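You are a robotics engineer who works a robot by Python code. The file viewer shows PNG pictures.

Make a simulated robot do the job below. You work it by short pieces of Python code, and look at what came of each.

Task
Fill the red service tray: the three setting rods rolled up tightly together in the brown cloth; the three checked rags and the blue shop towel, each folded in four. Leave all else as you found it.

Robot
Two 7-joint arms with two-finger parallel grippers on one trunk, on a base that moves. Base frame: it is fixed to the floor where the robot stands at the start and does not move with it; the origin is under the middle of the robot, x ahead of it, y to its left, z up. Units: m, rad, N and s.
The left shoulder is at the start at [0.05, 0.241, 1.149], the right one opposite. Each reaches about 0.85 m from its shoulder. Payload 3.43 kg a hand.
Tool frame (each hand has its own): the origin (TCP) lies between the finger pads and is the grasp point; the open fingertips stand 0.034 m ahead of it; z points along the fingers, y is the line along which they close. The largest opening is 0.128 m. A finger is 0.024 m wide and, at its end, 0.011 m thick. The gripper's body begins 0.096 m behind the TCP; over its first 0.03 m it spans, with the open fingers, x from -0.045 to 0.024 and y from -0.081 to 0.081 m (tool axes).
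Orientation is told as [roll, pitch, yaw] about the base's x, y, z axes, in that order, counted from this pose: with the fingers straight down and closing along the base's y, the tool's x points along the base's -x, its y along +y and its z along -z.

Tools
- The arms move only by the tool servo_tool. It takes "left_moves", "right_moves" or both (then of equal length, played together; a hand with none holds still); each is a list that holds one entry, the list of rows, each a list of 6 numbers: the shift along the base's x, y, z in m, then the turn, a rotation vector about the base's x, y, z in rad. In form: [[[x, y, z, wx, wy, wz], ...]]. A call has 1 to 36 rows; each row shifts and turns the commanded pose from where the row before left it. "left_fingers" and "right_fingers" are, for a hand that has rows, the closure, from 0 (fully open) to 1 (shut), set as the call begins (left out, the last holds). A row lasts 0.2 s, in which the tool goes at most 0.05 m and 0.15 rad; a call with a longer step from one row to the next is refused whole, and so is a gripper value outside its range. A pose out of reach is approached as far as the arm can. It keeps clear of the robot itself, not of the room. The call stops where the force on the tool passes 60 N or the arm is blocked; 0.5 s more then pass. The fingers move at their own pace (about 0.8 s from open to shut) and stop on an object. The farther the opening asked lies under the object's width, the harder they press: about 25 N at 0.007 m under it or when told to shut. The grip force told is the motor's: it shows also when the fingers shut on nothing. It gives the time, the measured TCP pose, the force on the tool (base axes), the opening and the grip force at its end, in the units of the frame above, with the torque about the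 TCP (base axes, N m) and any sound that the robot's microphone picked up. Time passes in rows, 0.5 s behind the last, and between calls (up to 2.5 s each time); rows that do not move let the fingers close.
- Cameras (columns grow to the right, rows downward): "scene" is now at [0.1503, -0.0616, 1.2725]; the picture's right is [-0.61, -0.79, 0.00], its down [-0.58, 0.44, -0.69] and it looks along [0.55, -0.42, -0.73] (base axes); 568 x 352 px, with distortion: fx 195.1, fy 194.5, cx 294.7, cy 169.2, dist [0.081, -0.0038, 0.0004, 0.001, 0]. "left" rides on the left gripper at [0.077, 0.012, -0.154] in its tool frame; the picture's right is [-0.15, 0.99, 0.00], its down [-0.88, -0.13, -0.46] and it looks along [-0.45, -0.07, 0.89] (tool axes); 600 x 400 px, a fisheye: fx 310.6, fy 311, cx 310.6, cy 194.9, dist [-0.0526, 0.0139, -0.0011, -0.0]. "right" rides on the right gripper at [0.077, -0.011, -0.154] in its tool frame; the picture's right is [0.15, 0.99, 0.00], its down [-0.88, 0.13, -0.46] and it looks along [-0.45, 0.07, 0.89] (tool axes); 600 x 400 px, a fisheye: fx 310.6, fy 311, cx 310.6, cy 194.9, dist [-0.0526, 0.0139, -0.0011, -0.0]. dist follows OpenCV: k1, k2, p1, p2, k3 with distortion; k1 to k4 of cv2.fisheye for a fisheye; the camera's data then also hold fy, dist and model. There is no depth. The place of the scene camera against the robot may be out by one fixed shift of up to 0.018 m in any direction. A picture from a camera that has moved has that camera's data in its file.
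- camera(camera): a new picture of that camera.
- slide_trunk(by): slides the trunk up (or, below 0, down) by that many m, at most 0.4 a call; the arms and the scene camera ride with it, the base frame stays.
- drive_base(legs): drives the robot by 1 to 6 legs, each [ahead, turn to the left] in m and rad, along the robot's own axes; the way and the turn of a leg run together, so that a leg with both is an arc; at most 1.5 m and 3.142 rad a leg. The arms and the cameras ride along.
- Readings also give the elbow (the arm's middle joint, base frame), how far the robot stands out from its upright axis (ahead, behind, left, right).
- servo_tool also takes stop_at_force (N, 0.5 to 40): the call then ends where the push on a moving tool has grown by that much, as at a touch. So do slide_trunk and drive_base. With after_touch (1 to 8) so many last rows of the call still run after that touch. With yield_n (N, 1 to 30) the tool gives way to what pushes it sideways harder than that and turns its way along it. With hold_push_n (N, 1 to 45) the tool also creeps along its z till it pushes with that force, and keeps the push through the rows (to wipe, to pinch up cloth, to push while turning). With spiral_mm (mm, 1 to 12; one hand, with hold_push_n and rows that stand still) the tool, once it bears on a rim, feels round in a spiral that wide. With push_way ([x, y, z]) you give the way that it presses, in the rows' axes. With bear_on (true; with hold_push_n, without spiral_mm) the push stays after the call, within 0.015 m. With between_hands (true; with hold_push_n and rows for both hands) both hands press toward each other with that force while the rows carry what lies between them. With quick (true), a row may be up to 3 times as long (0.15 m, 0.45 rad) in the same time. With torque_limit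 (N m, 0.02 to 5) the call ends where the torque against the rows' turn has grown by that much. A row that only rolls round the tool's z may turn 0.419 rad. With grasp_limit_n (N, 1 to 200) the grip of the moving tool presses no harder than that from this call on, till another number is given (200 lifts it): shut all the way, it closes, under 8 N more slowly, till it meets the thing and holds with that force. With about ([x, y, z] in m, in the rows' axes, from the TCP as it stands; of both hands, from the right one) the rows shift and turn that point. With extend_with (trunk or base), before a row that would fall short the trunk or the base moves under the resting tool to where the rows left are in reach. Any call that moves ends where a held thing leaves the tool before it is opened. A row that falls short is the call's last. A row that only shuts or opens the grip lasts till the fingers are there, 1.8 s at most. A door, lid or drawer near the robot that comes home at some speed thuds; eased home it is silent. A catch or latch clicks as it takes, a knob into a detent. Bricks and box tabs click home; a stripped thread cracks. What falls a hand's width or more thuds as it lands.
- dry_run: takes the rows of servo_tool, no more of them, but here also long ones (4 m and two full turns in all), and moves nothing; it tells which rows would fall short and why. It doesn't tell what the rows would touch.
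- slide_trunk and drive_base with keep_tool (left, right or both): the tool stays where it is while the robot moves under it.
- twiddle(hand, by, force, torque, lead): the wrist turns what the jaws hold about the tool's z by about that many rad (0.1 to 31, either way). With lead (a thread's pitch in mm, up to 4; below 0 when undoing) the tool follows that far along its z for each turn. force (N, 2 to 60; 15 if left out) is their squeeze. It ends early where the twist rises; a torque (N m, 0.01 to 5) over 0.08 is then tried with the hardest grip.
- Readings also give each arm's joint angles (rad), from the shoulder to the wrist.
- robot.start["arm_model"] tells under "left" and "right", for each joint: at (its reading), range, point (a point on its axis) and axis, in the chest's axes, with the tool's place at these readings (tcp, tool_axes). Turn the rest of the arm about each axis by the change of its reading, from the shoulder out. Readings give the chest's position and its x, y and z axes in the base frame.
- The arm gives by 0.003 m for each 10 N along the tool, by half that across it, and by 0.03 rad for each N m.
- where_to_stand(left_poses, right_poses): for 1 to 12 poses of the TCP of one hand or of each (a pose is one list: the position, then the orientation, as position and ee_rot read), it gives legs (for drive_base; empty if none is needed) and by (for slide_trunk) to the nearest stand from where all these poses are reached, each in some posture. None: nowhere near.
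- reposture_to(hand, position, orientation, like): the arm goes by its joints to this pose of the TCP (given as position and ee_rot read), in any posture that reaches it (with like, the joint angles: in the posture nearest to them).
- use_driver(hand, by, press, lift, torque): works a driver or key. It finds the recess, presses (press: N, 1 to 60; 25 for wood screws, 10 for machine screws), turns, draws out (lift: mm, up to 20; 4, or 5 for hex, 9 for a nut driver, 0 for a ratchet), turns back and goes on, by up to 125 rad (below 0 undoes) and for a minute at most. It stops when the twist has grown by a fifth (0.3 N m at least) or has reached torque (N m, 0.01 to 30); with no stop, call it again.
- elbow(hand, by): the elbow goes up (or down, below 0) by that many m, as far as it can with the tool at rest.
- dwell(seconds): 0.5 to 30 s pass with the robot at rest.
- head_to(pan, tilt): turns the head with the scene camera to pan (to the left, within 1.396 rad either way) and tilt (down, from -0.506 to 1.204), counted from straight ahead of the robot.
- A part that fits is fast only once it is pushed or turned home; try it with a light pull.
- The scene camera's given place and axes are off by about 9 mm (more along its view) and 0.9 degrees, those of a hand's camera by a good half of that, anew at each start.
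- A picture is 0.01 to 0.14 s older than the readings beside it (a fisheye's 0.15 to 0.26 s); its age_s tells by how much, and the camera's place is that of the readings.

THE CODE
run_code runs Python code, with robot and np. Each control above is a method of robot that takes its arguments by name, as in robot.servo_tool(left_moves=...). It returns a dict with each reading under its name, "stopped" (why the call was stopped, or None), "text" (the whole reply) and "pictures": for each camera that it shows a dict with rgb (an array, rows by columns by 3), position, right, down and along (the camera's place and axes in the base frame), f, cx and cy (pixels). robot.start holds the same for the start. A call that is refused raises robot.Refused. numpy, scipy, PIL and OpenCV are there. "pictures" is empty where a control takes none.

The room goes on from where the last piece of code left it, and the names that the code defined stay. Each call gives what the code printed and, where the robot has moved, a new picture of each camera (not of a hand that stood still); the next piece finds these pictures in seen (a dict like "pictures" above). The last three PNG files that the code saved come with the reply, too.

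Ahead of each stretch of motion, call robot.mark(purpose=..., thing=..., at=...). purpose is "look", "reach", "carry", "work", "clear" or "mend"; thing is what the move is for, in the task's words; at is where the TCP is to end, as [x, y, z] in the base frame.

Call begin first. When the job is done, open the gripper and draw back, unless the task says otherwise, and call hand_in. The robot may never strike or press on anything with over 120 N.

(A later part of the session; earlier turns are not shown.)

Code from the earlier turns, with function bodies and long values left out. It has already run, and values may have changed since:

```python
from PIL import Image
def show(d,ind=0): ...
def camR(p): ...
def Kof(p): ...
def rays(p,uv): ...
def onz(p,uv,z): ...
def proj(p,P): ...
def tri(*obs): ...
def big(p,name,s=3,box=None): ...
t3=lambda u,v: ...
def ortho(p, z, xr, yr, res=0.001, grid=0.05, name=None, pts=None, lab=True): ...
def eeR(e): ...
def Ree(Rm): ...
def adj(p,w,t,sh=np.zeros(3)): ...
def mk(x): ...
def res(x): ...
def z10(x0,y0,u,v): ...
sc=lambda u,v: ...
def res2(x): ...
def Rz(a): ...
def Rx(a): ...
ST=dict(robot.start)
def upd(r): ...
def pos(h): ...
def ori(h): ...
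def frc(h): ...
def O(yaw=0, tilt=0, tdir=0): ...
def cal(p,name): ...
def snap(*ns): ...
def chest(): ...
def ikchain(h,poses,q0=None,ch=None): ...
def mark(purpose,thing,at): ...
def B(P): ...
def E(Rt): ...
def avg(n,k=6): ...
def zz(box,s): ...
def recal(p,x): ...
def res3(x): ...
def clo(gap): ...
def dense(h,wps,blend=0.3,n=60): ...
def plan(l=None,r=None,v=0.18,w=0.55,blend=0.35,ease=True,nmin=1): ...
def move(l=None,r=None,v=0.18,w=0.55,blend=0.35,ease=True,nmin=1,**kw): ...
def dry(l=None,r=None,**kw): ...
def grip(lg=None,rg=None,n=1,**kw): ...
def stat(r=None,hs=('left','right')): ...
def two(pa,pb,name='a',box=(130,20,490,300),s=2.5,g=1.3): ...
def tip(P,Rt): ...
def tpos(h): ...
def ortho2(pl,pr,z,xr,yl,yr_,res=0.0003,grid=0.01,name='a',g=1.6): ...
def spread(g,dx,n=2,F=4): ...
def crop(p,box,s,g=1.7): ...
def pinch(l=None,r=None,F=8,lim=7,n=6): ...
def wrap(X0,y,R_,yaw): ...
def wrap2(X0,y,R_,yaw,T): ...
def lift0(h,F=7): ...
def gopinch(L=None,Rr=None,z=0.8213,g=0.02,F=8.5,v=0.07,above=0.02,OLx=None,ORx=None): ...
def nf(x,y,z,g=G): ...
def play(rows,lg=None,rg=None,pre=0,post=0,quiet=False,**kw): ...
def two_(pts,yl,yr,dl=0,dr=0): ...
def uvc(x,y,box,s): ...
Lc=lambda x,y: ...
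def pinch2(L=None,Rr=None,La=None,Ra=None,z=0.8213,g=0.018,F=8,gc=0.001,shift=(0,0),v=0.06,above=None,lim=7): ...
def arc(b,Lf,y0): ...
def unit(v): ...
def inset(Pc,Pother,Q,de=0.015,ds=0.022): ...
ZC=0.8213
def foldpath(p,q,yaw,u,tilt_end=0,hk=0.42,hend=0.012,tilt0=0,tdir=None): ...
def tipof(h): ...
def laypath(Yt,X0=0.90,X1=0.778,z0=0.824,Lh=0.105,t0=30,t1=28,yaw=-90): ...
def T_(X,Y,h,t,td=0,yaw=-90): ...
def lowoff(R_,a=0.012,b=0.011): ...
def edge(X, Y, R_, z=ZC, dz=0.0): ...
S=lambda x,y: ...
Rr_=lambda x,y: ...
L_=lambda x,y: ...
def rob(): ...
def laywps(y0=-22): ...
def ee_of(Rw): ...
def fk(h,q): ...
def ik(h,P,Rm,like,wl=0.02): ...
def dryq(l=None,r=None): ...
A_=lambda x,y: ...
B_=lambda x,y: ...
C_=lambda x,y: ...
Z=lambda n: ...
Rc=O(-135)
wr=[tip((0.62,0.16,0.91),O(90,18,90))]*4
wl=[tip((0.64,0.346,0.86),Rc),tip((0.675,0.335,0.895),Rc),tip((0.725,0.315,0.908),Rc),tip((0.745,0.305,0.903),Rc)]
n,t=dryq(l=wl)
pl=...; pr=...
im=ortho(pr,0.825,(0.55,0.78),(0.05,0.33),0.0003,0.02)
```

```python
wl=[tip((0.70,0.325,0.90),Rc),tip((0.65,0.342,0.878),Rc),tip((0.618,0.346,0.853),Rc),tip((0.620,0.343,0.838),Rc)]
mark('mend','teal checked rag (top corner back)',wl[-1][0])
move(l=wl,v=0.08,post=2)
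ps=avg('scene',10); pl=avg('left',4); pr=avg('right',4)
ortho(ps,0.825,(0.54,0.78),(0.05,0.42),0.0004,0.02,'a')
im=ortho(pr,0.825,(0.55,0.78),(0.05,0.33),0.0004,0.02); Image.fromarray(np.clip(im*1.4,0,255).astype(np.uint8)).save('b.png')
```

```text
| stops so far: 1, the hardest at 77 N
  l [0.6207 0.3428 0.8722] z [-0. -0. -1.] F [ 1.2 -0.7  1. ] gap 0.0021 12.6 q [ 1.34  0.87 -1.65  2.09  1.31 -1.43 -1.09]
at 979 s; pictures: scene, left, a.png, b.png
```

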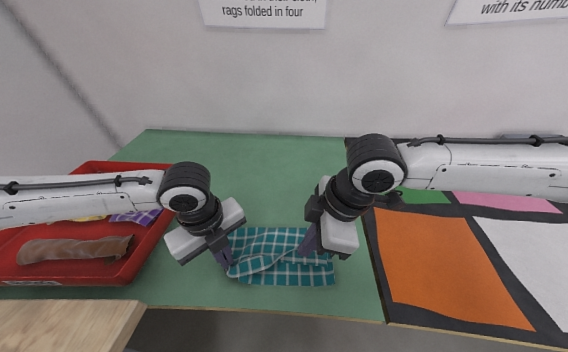

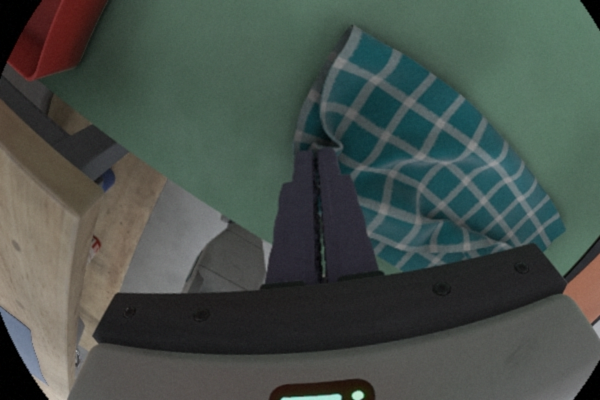

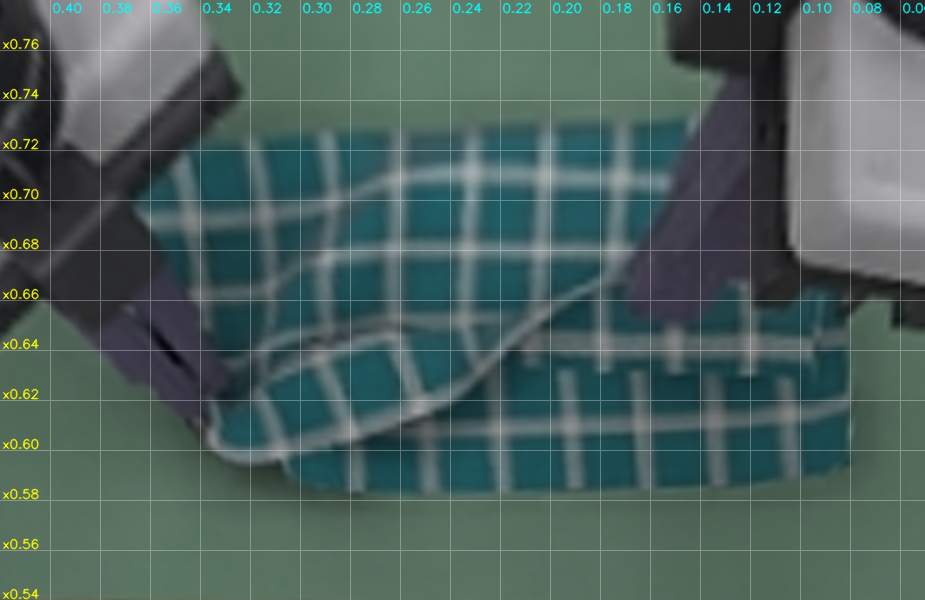

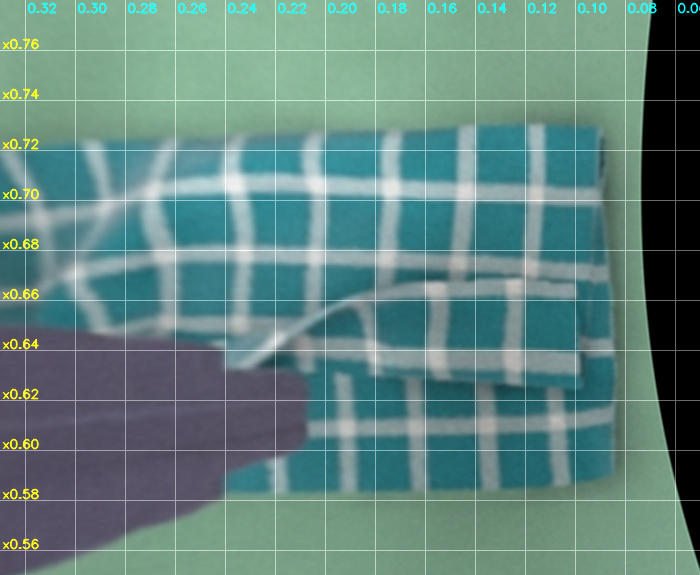

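```python
Rs=O(90,12,90)
w1=[edge(0.668,0.215,Rs,dz=0.04),edge(0.670,0.213,Rs,dz=0.0045)]
w2=[edge(0.652,0.185,Rs,dz=0.004),edge(0.630,0.15,Rs,dz=0.004),edge(0.612,0.11,Rs,dz=0.0045),edge(0.598,0.07,Rs,dz=0.006),edge(0.60,0.04,Rs,dz=0.05)]
n,t=dryq(r=w1+w2); print(n,t)
if 'every row' in t:
    mark('mend','teal checked rag (turned edge)',w2[-1][0])
    move(r=w1,v=0.1,quiet=True)
    move(r=w2,v=0.06,post=2)
    ps=avg('scene',10); pl=avg('left',4); pr=avg('right',4)
    ortho(ps,0.825,(0.54,0.78),(0.05,0.42),0.0004,0.02,'a')
```

```text
7 every row is in reach
  | stops so far: 1, the hardest at 77 N
  r [0.5995 0.042  0.9065] z [ 0.    0.21 -0.98] F [-1.  -0.4 -0.4] gap 0.0 20.0 q [ 1.48  0.8  -1.72  2.18  1.42 -1.22 -0.19]
at 986 s; pictures: scene, right, a.png
```

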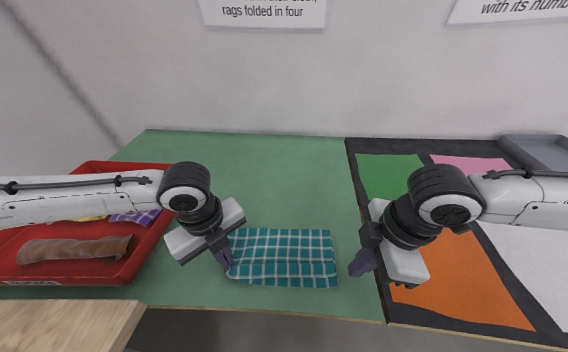

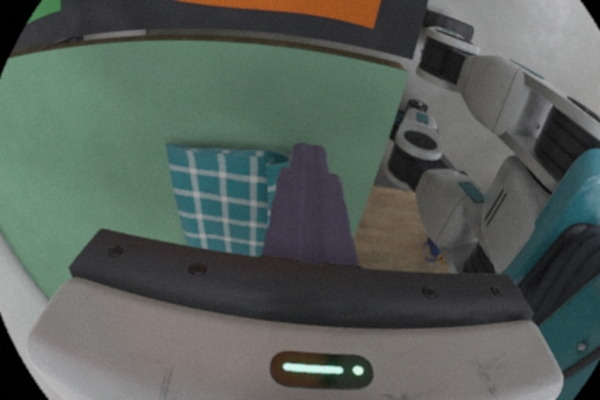

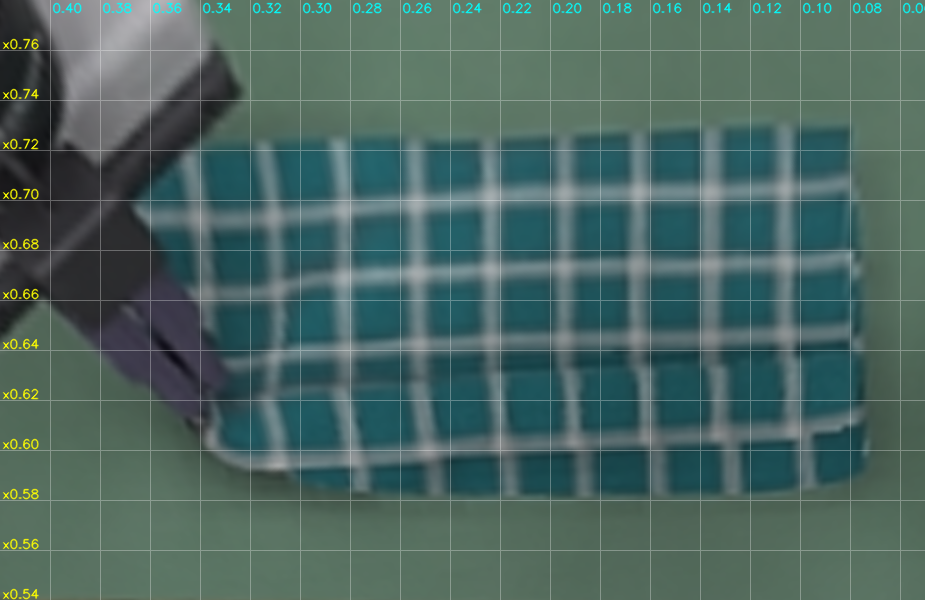

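```python
tl=tipof('left')
wl=[tip(tl+[-0.006,0.008,0.012],Rc),tip(tl+[-0.004,0.006,0.04],Rc),tip((0.645,0.27,0.885),O(-165)),tip((0.657,0.225,0.87),O(-179))]
wr=[tip((0.61,0.0,0.93),O(90,8,90)),tip((0.62,-0.04,0.96),O(90,3,90)),tip((0.63,-0.06,0.98),O(90)),tip((0.63,-0.065,0.985),O(90))]
n,t=dryq(l=wl,r=wr); print(n,t)
if 'every row' in t:
    mark('reach','teal checked rag (middle of the doubled strip)',wl[-1][0])
    grip(lg=0.03,n=2,grasp_limit_n=200,quiet=True)
    move(l=wl,r=wr,v=0.1,blend=0.3,post=1)
    ps=avg('scene',10); pl=avg('left',4)
    ortho(ps,0.825,(0.54,0.78),(0.05,0.42),0.0004,0.02,'a'); big(pl,'b',1.8)
```

```text
8 every row is in reach
  | stops so far: 1, the hardest at 77 N
  l [0.6572 0.2245 0.9038] z [-0. -0. -1.] F [ 0.5 -1.2  1.7] gap 0.0301 0.1 q [ 1.43  0.46 -1.63  1.84  1.42 -1.48 -1.73]
  r [ 0.6299 -0.0645  1.0193] z [-0. -0. -1.] F [-1.2  0.9  0.3] gap 0.0 19.6 q [ 1.75  0.96 -1.62  2.11  1.71 -1.6  -0.43]
at 991 s; pictures: scene, right, left, a.png, b.png
```

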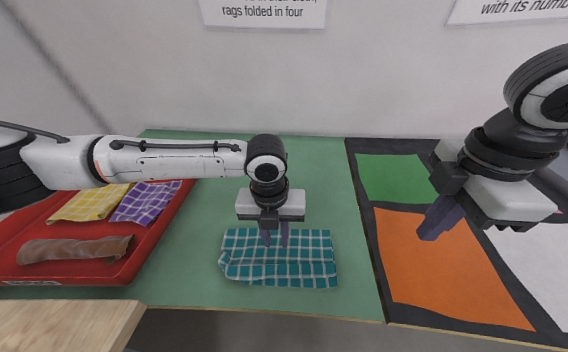

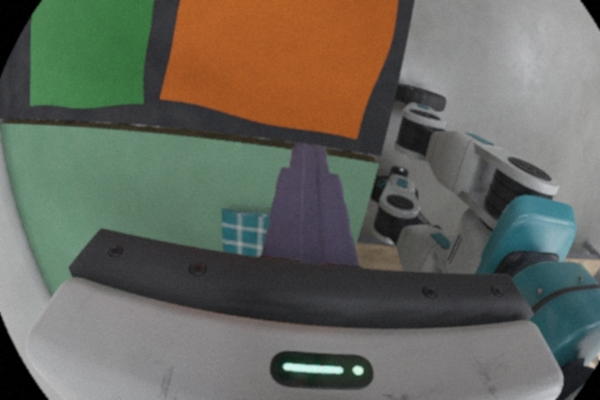

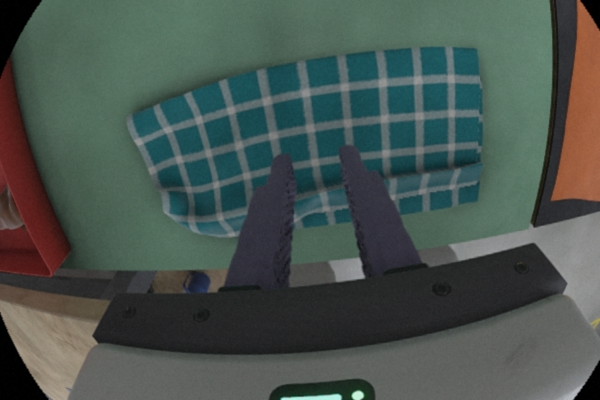

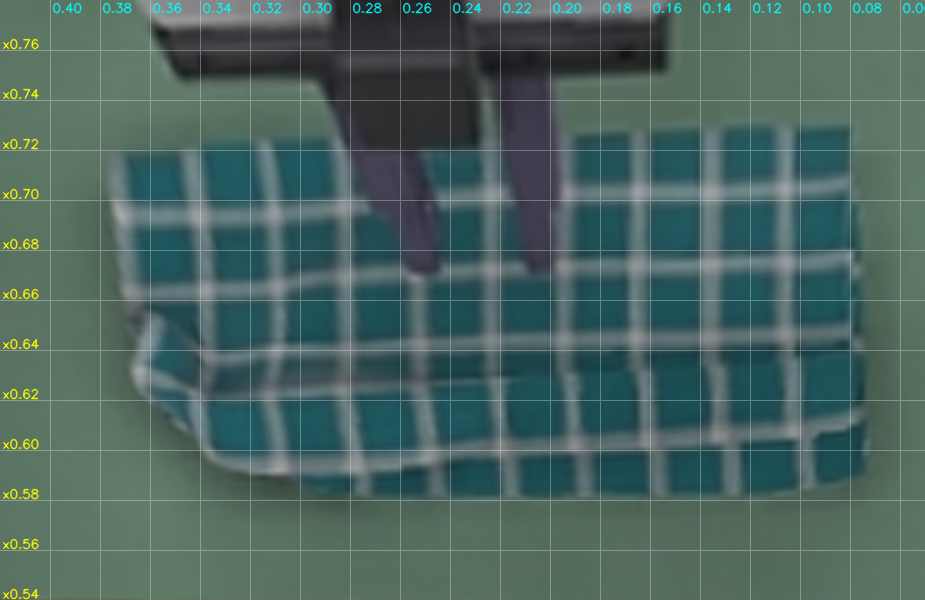

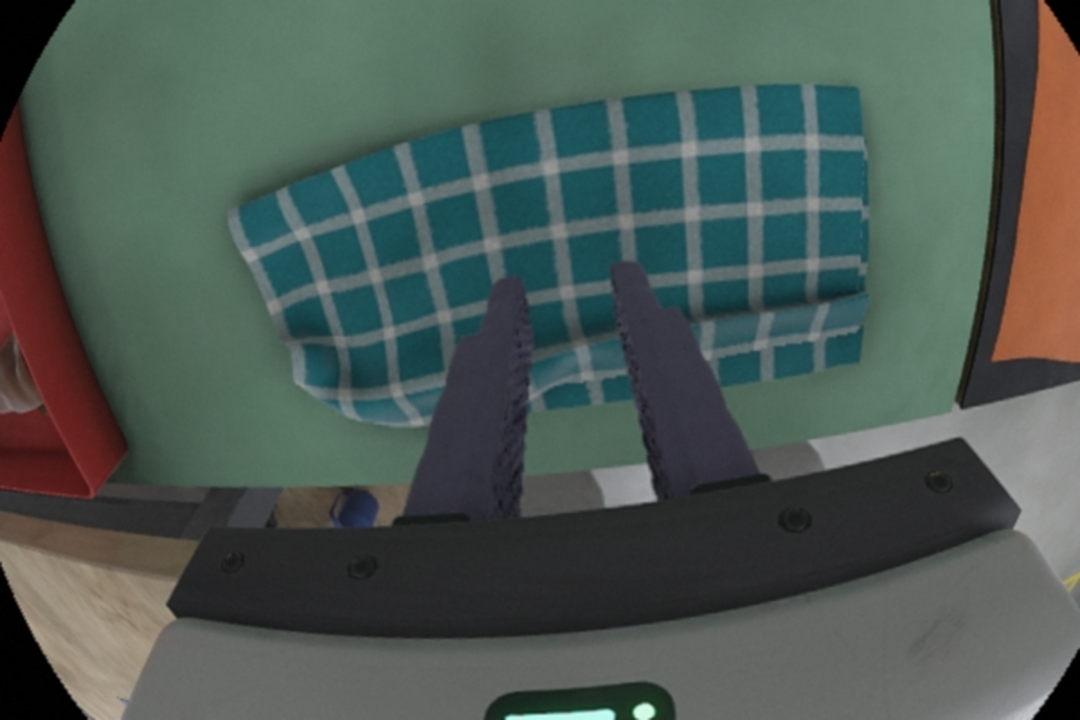

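```python
Ry=O(-178.5); Py=np.array([0.654,0.2235])
mark('reach','teal checked rag (middle of the doubled strip)',(Py[0],Py[1],0.857))
move(l=[tip((Py[0]+0.002,Py[1],0.85),Ry),tip((Py[0],Py[1],0.8245),Ry)],v=0.05,blend=0.25,lg=0.092,grasp_limit_n=14,quiet=True)
print(ST['left_finger_gap'])
play({'left':np.zeros((3,6))},hold_push_n=9,quiet=True)
play({'left':np.zeros((10,6))},lg=0.001,grasp_limit_n=7,hold_push_n=9)
pl=avg('left',4); ps=avg('scene',8)
big(pl,'a',1.8); ortho(ps,0.825,(0.54,0.78),(0.05,0.42),0.0004,0.02,'b')
```

```text
0.0918
  | stops so far: 1, the hardest at 77 N
  l [0.6538 0.2241 0.8562] z [ 0. -0. -1.] F [ 0.8  1.1 10.8] gap 0.0113 4.9 q [ 1.34  0.45 -1.68  1.81  1.32 -1.42 -1.72]
at 1001 s; pictures: scene, left, a.png, b.png
```

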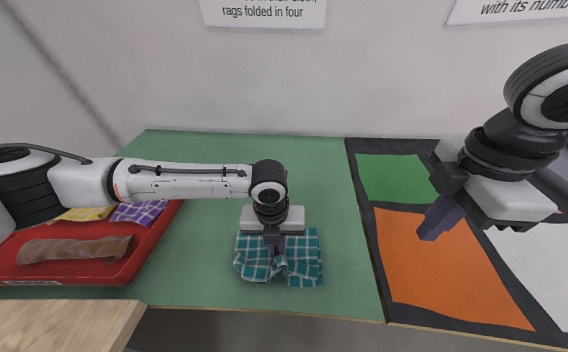

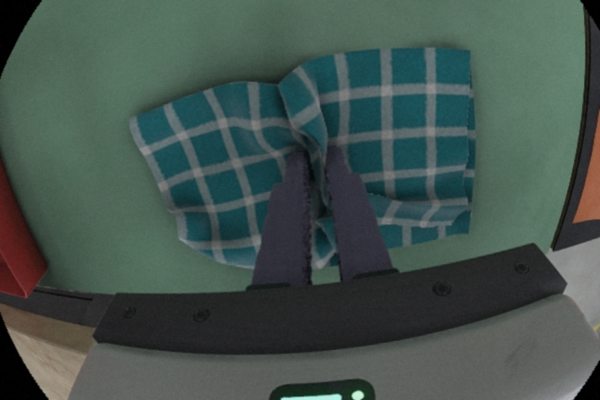

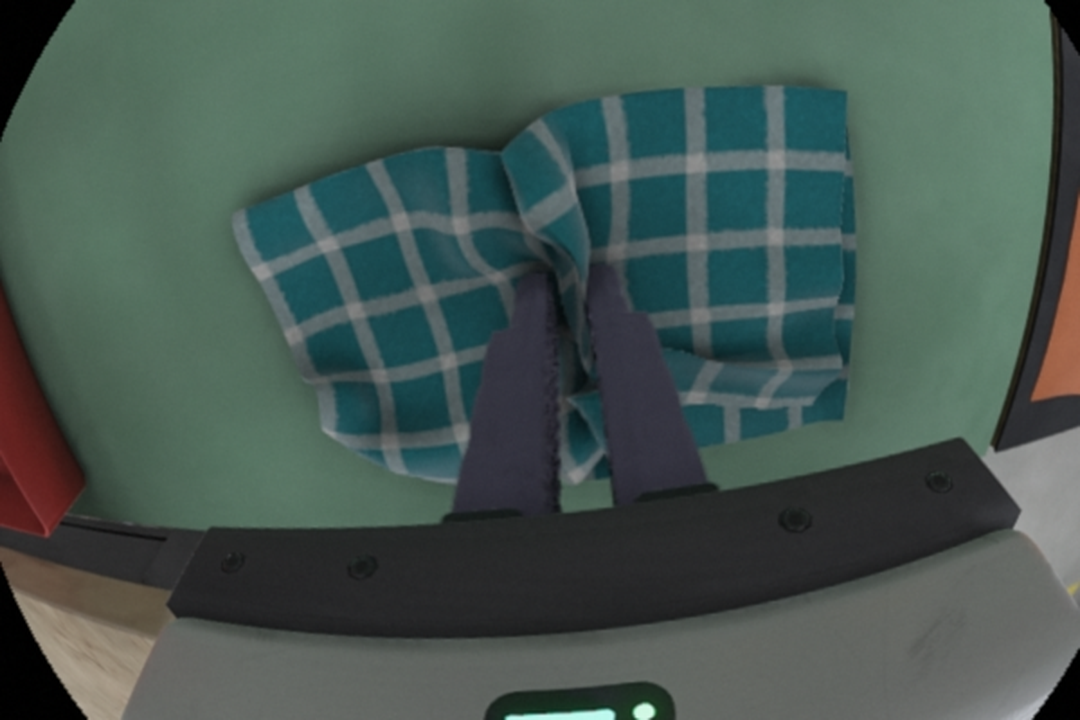

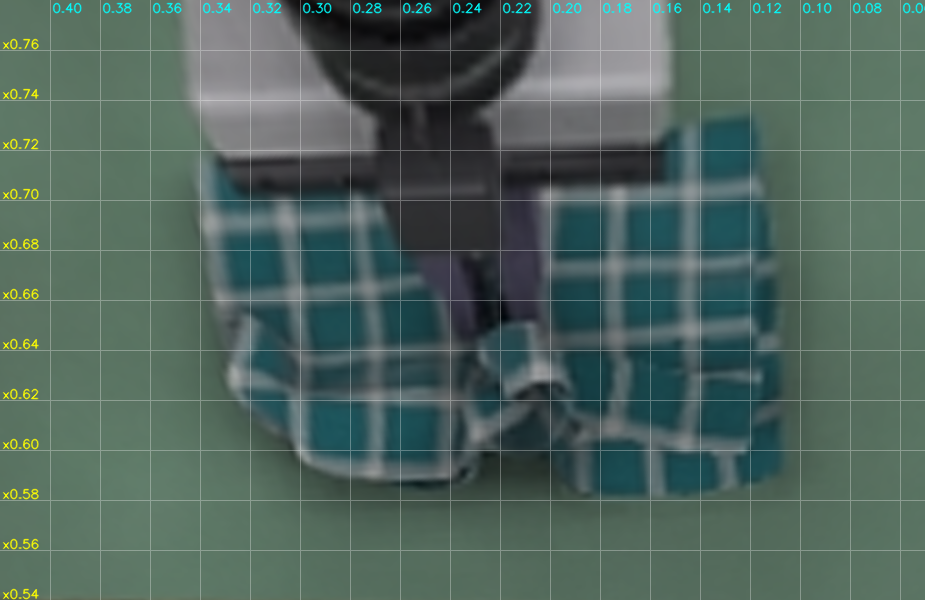

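```python
pl=avg('left',8); stat(hs=['left']); ps=avg('scene',16)
Image.fromarray(crop(pl,(250,50,390,290),4.2,1.7)).save('a.png'); Image.fromarray(crop(ps,(240,235,310,295),13,1.7)).save('b.png')
```

```text
l [0.6538 0.2241 0.8562] z [ 0. -0. -1.] F [ 0.8  1.1 10.8] gap 0.0113 4.9 q [ 1.34  0.45 -1.68  1.81  1.32 -1.42 -1.72]
at 1001 s; pictures: a.png, b.png
```

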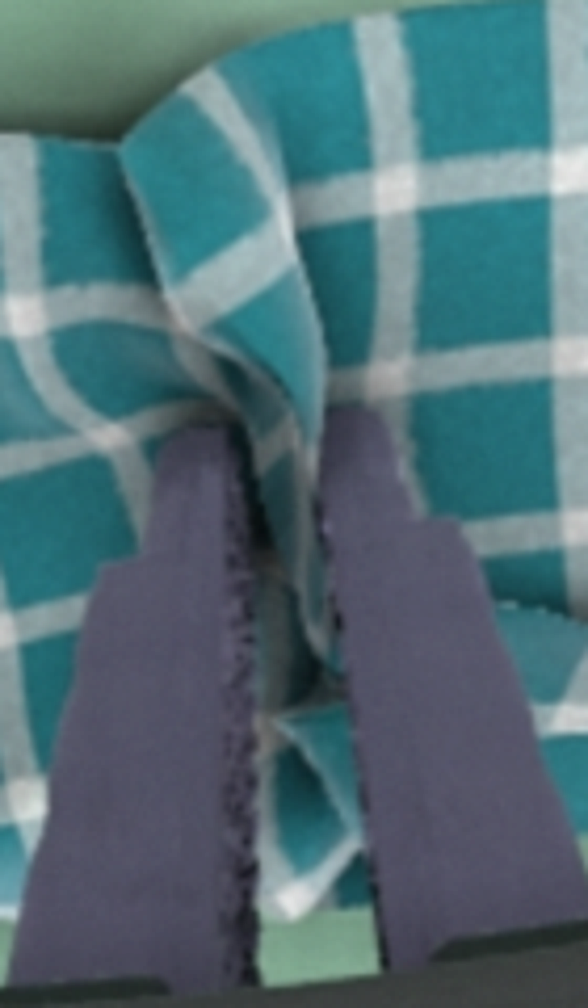

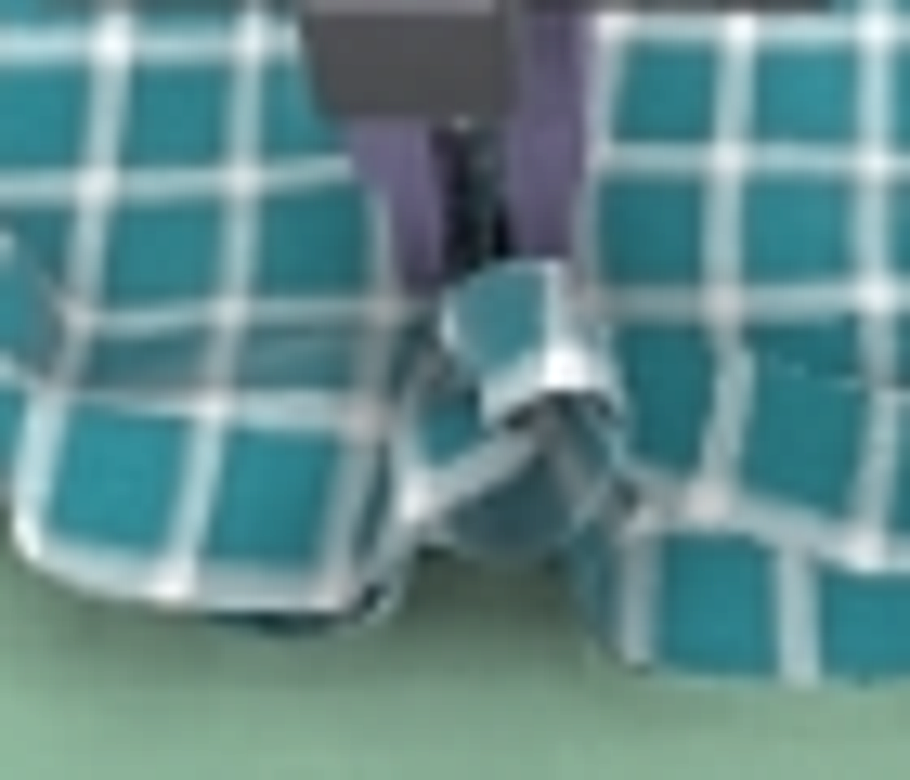

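```python
play({'left':np.zeros((4,6))},lg=0.0,grasp_limit_n=13,hold_push_n=5)
wl=[tip((0.655,0.225,0.92),Ry),tip((0.68,0.27,1.00),O(-160)),tip((0.78,0.45,1.03),O(-105,8,0))]
n,t=dryq(l=wl); print(n,t)
if 'every row' in t and ST['left_finger_gap']>0.003:
    mark('carry','teal checked rag, folded in four, to the red tray',wl[-1][0])
    move(l=wl,v=0.13,post=2)
    r=upd(robot.head_to(pan=0.62,tilt=0.78))
    ps=avg('scene',14); pl=avg('left',4)
    Image.fromarray(crop(ps,(250,85,360,195),8,1.5)).save('a.png'); big(pl,'b',1.8)
```

```text
| stops so far: 1, the hardest at 77 N
  l [0.654  0.2233 0.8565] z [ 0. -0. -1.] F [-0.3 -2.2  5.2] gap 0.0039 12.8 q [ 1.34  0.45 -1.68  1.81  1.32 -1.42 -1.72]
12 every row is in reach
  | stops so far: 1, the hardest at 77 N
  l [0.7752 0.4503 1.0629] z [ 0.14  0.   -0.99] F [ 0.3 -2.6  0.3] gap 0.0037 12.5 q [ 1.66  0.91 -1.43  1.61  1.54 -1.68 -1.13]
at 1008 s; pictures: scene, left, a.png, b.png
```

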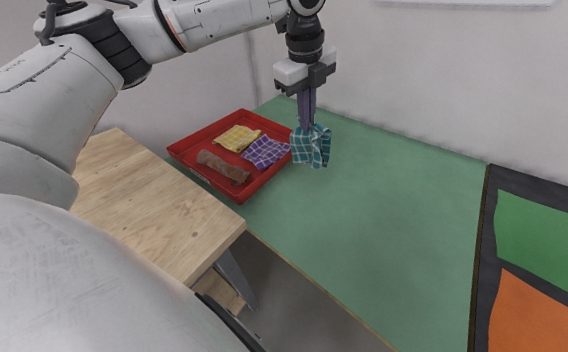

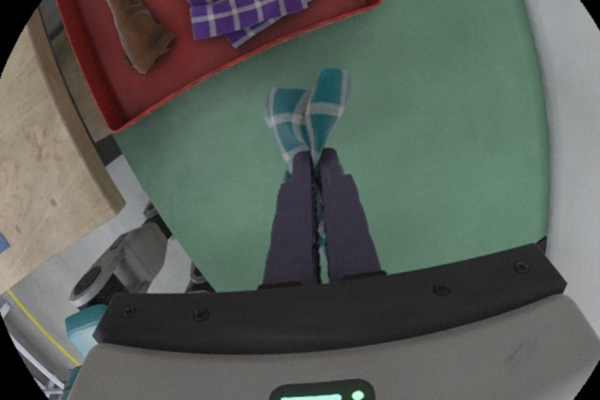

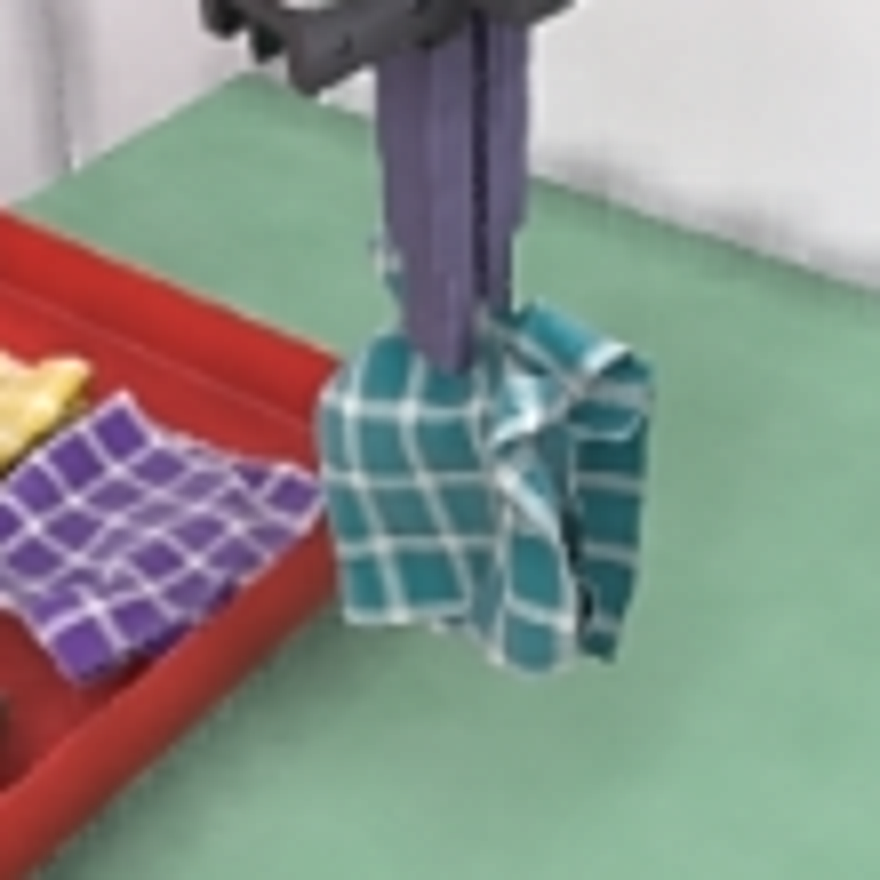

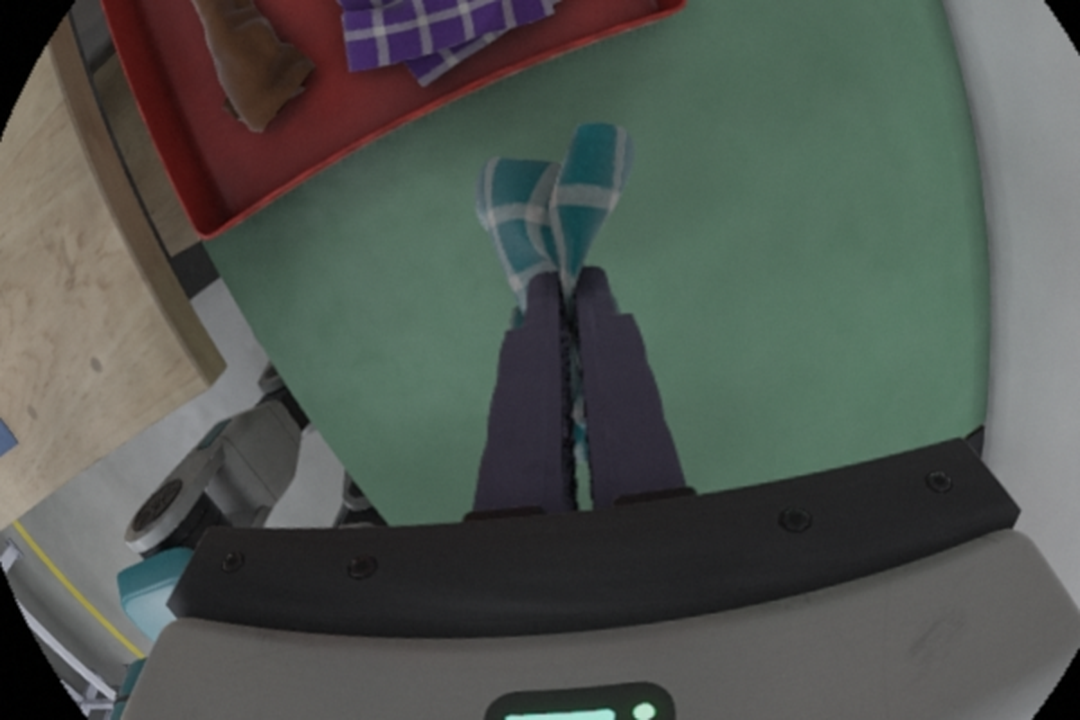

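```python
Yt=0.793
w1=[T_(0.86,0.66,0.21,26,0,-94),T_(0.95,Yt,0.195,52),T_(0.962,Yt,0.15,54)]
w2=[T_(0.95,Yt,0.128,51),T_(0.91,Yt,0.108,45),T_(0.87,Yt,0.09,39),T_(0.835,Yt,0.072,33),T_(0.803,Yt,0.052,30),T_(0.782,Yt,0.029,28)]
n,t=dryq(l=w1+w2); print(n,t)
if 'every row' in t:
    mark('carry','teal checked rag, folded in four, into the red tray',w2[-1][0])
    move(l=w1,v=0.15,blend=0.4,quiet=True)
    move(l=w2,v=0.08,blend=0.3,post=1)
    ps=avg('scene',12); pl=avg('left',4)
    Image.fromarray(crop(ps,(190,95,320,195),8,1.4)).save('a.png')
    im=ortho(pl,0.84,(0.69,0.94),(0.67,0.92),0.0003,0.02)
    Image.fromarray(np.clip(im*1.5,0,255).astype(np.uint8)).save('b.png')
```

```text
13 every row is in reach
  | stops so far: 1, the hardest at 77 N
  l [0.7659 0.7931 0.8829] z [ 0.47 -0.   -0.88] F [ 1.  -1.8  1.2] gap 0.0037 12.7 q [ 1.06  1.35 -1.33  1.08  1.78 -0.83 -1.95]
at 1015 s; pictures: scene, left, a.png, b.png
```

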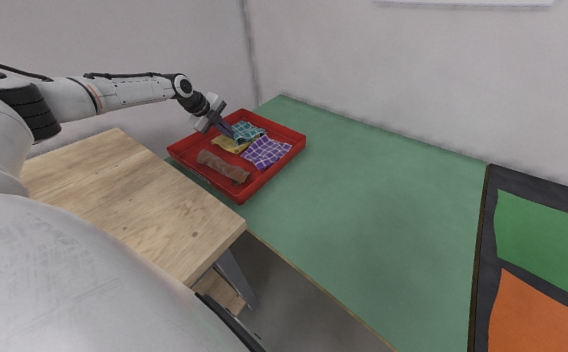

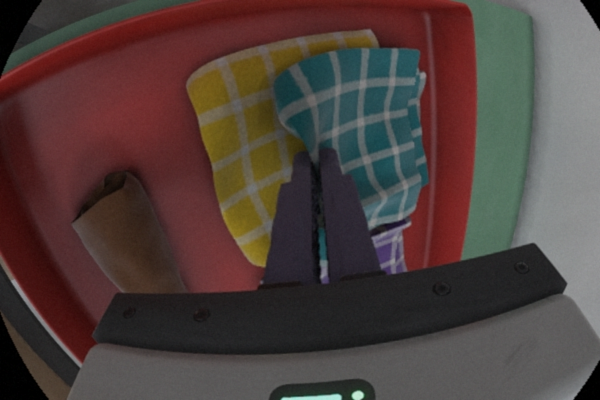

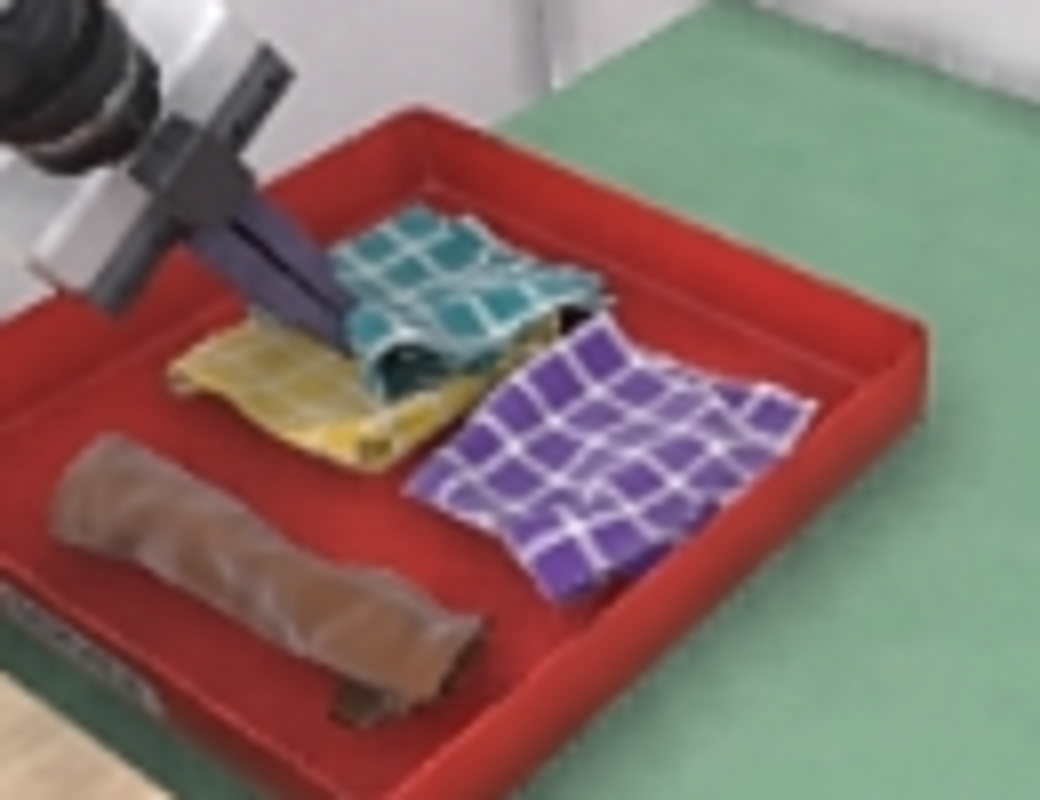

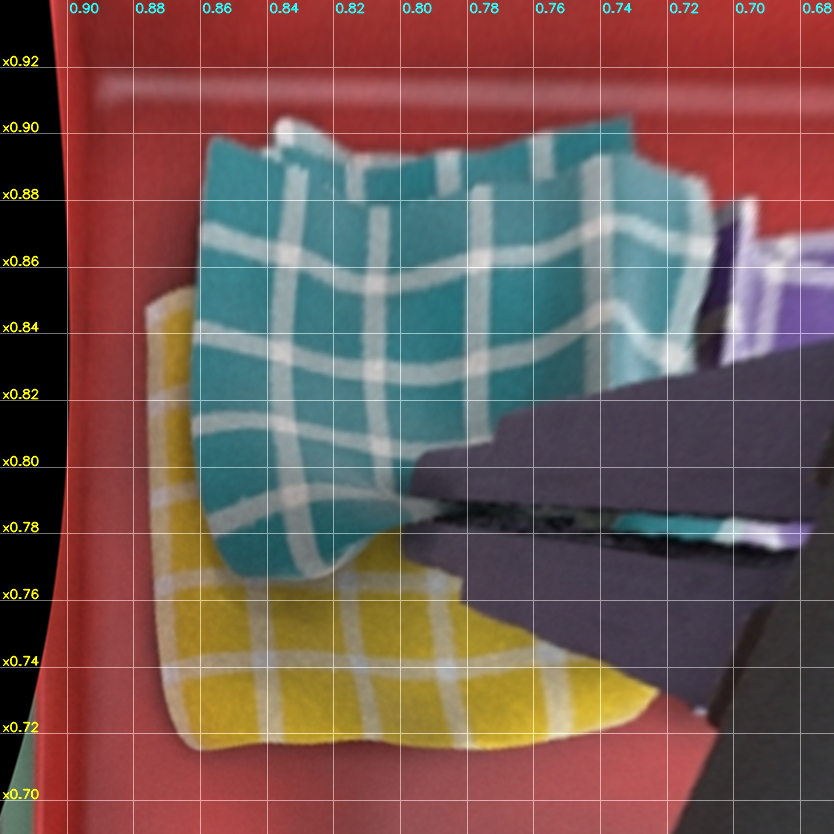

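```python
wl=[T_(0.770,Yt,0.034,28),T_(0.745,Yt,0.048,28),T_(0.725,Yt,0.08,24),T_(0.75,Yt-0.05,0.15,10)]
n,t=dryq(l=wl); print(n,t)
if 'every row' in t:
    mark('clear','teal checked rag in the tray',wl[-1][0])
    move(l=wl,v=0.08,blend=0.35,lg=0.026,grasp_limit_n=200,pre=2,post=1)
    ps=avg('scene',14); pl=avg('left',6)
    Image.fromarray(crop(ps,(190,95,320,195),8,1.4)).save('a.png')
    im=ortho(pl,0.84,(0.60,0.94),(0.62,0.90),0.0004,0.02)
    Image.fromarray(np.clip(im*1.5,0,255).astype(np.uint8)).save('b.png')
```

```text
4 every row is in reach
  | stops so far: 1, the hardest at 77 N
  l [0.7435 0.7425 1.0069] z [ 0.17  0.   -0.99] F [-0.1  0.4  1.4] gap 0.0258 0.0 q [ 1.42  1.28 -1.25  1.18  1.48 -1.54 -1.68]
at 1019 s; pictures: scene, left, a.png, b.png
```

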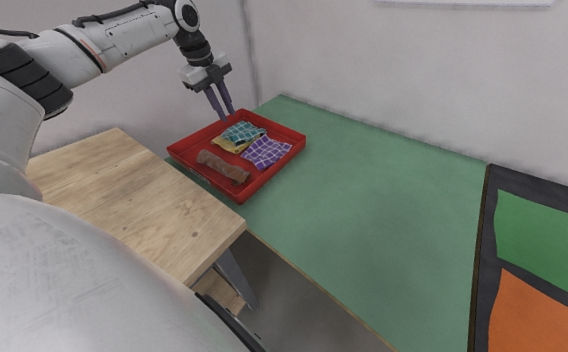

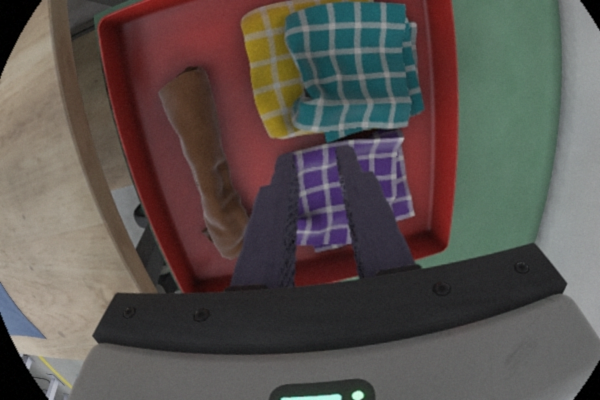

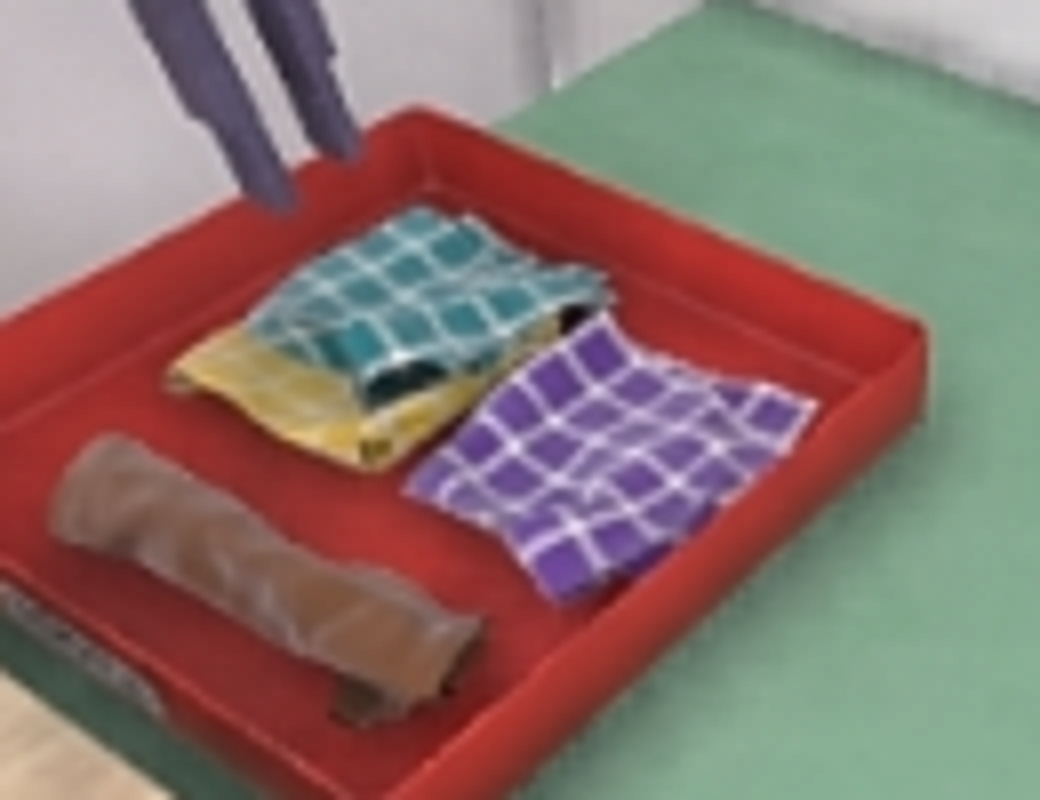

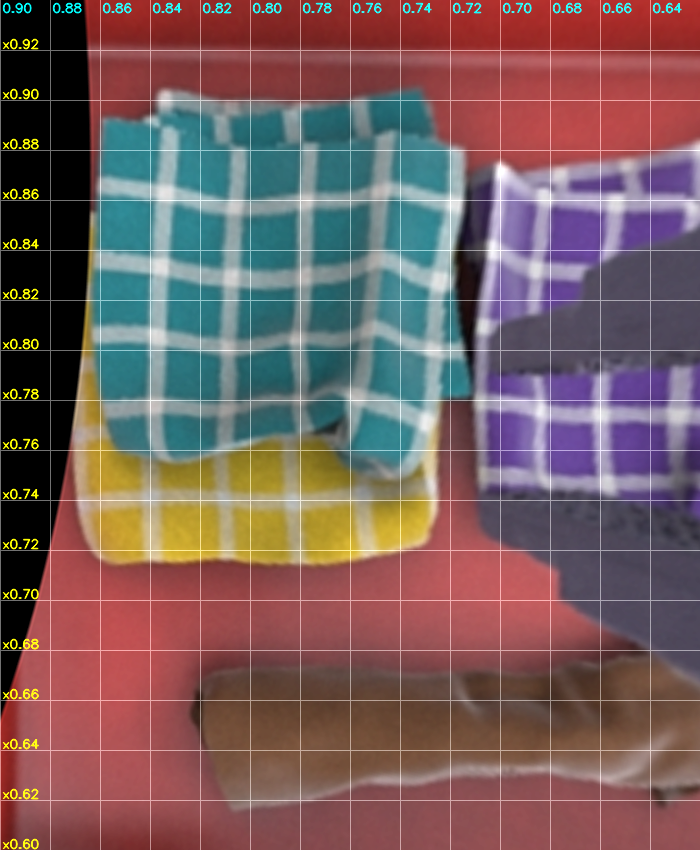

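```python
wl=[tip((0.73,0.50,1.01),O(-90,5,0)),tip((0.695,0.26,1.01),O(-90))]
wr=[tip((0.66,-0.02,1.0),O(90)),tip((0.695,0.048,1.01),O(90))]
n,t=dryq(l=wl,r=wr); print(n,t)
if 'every row' in t:
    mark('reach','blue shop towel',(0.02,0.645,1.04))
    move(l=wl,r=wr,v=0.2,lg=0.034,rg=0.034)
    r=upd(robot.head_to(pan=0.0,tilt=0.72))
    a=np.pi/2+0.007
    r=upd(robot.drive_base(legs=[[-0.115*a,a],[0.16,0]])); stat(r); print(rob())
    TH=0.12; W=Rz(TH); print(rob())
    ps=avg('scene',10); pl=avg('left',4); pr=avg('right',4)
    ortho(ps,0.903,(0.42,0.95),(-0.45,0.25),0.0007,0.05,'a')
```

```text
11 every row is in reach
  | stops so far: 1, the hardest at 77 N
  l [0.695  0.2608 1.0442] z [ 0. -0. -1.] F [1.3 0.2 1.4] gap 0.0338 0.0 q [ 1.59  0.52 -1.36  1.75  1.62 -1.78 -0.32]
  r [0.6945 0.0475 1.0444] z [-0. -0. -1.] F [-0.1 -0.2 -0.5] gap 0.034 0.0 q [ 1.77  0.53 -1.6   1.74  1.76 -1.62 -0.36]
  | stops so far: 1, the hardest at 77 N
  l [0.009  0.6399 1.0441] z [ 0.  0. -1.] F [ 1.1 -1.4 -0.2] gap 0.0338 0.1 q [ 1.59  0.52 -1.36  1.75  1.62 -1.78 -0.32]
  r [0.2221 0.6482 1.0438] z [-0. -0. -1.] F [-0.6 -0.9  0. ] gap 0.034 0.0 q [ 1.77  0.53 -1.59  1.74  1.76 -1.62 -0.37]
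[0.1288 0.1981 1.6048]
[ 0.1981 -0.1288  0.034 ]
at 1030 s; pictures: scene, right, left, a.png
```

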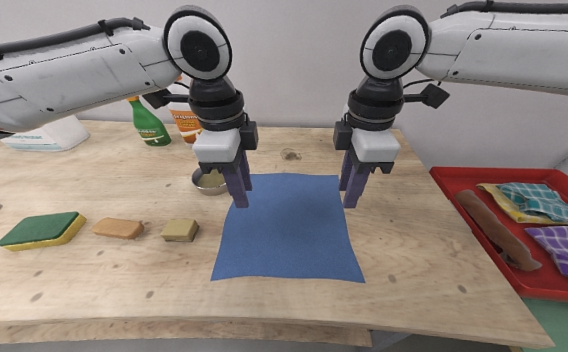

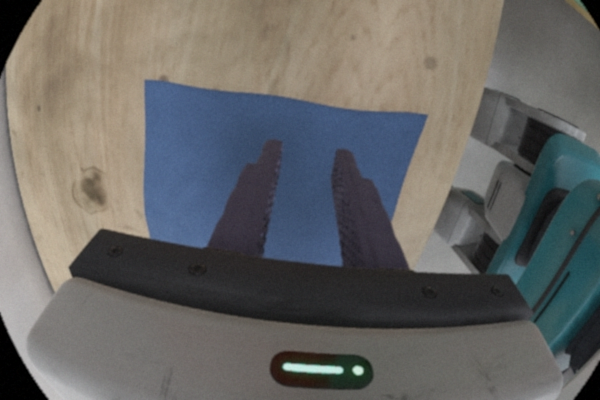

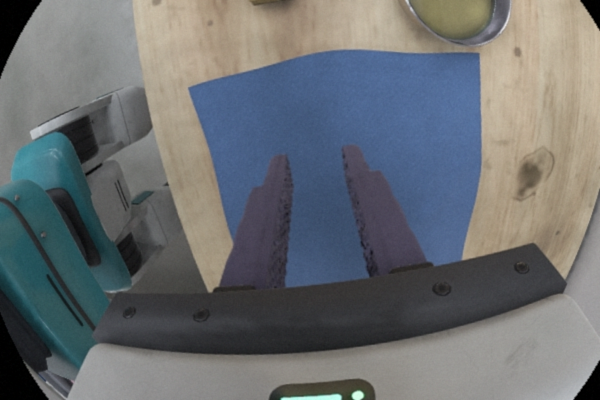

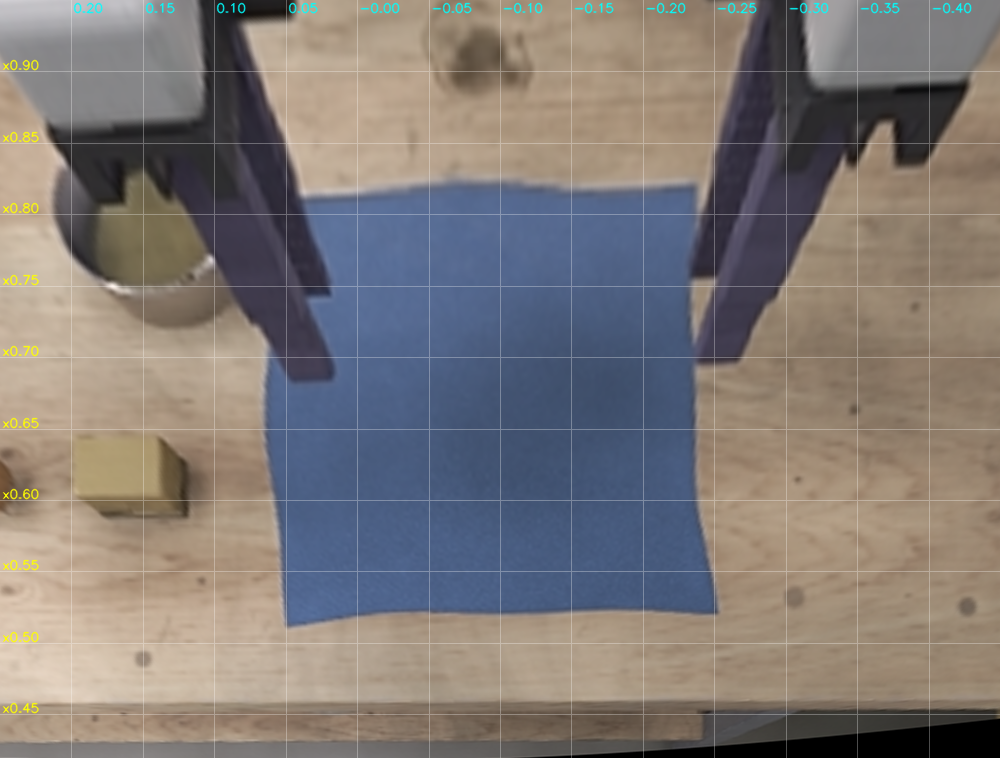

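```python
ZB=0.9025
cl=onz(pl,[(188,87),(479,53)],ZB); cr=onz(pr,[(427,115),(145,79)],ZB); print(cl.round(4),cr.round(4))
mL=cl.mean(0); mR=cr.mean(0); e_=unit(mL-mR); yaw=np.degrees(np.arctan2(e_[1],e_[0]))-90; print(mL,mR,yaw)
PLb=mL-e_*0.040; PRb=mR+e_*0.050
RL=O(-90+yaw); RR=O(90+yaw)
wl=[tip((PLb[0],PLb[1],0.935),RL),tip((PLb[0],PLb[1],ZB+0.0022),RL)]; wr=[tip((PRb[0],PRb[1],0.935),RR),tip((PRb[0],PRb[1],ZB+0.0022),RR)]
n,t=dryq(l=wl,r=wr); print(n,t,PLb,PRb)
if 'every row' in t and abs(PLb[0]-0.663)<0.01 and abs(PRb[0]-0.67)<0.01:
    mark('reach','blue shop towel (centre line)',wl[-1][0])
    move(l=wl,r=wr,v=0.09,blend=0.25,grasp_limit_n=14)
    play(Z(4),hold_push_n=8)
    print(tipof('left'),tipof('right'))
    play(Z(7),lg=0.001,rg=0.001,grasp_limit_n=7,hold_push_n=8)
    pl=avg('left',4); pr=avg('right',4)
    Image.fromarray(np.hstack([crop(pl,(130,20,500,280),1.8,1.3),crop(pr,(130,20,500,280),1.8,1.3)])).save('a.png')
```

```text
[[0.5193 0.0466 0.9025]
 [0.818  0.0597 0.9025]] [[ 0.5303 -0.2554  0.9025]
 [ 0.8273 -0.2437  0.9025]]
[0.6686 0.0531 0.9025] [ 0.6788 -0.2496  0.9025] 1.9203580301888934
3 every row is in reach [0.67   0.0132 0.9025] [ 0.6771 -0.1996  0.9025]
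  | stops so far: 1, the hardest at 77 N
  l [0.6703 0.0132 0.9386] z [ 0. -0. -1.] F [1.4 1.2 2.9] gap 0.0338 0.1 q [ 1.41  0.55 -1.45  1.66  1.44 -1.61 -0.47]
  r [ 0.6771 -0.1992  0.9391] z [-0.  0. -1.] F [-0.6  0.5  0.7] gap 0.034 0.0 q [ 1.59  0.43 -1.7   1.6   1.59 -1.45 -0.4 ]
  | stops so far: 1, the hardest at 77 N
  l [0.6697 0.0131 0.9354] z [ 0. -0. -1.] F [ 1.8 -0.5  6.7] gap 0.0338 0.1 q [ 1.4   0.55 -1.46  1.66  1.43 -1.6  -0.47]
  r [ 0.6774 -0.1991  0.9352] z [ 0.  0. -1.] F [-1.5 -0.6  7.6] gap 0.034 0.1 q [ 1.58  0.43 -1.7   1.6   1.58 -1.44 -0.4 ]
[0.6698 0.013  0.9014] [ 0.6775 -0.1991  0.9012]
  | stops so far: 1, the hardest at 77 N
  l [0.6698 0.0126 0.9354] z [ 0.  0. -1.] F [1.1 0.1 9.5] gap 0.0069 13.4 q [ 1.4   0.55 -1.46  1.66  1.42 -1.61 -0.47]
  r [ 0.6768 -0.1986  0.9353] z [ 0.01  0.   -1.  ] F [-2.   0.9  7. ] gap 0.0025 9.6 q [ 1.58  0.43 -1.7   1.6   1.57 -1.44 -0.39]
at 1038 s; pictures: scene, right, left, a.png
```

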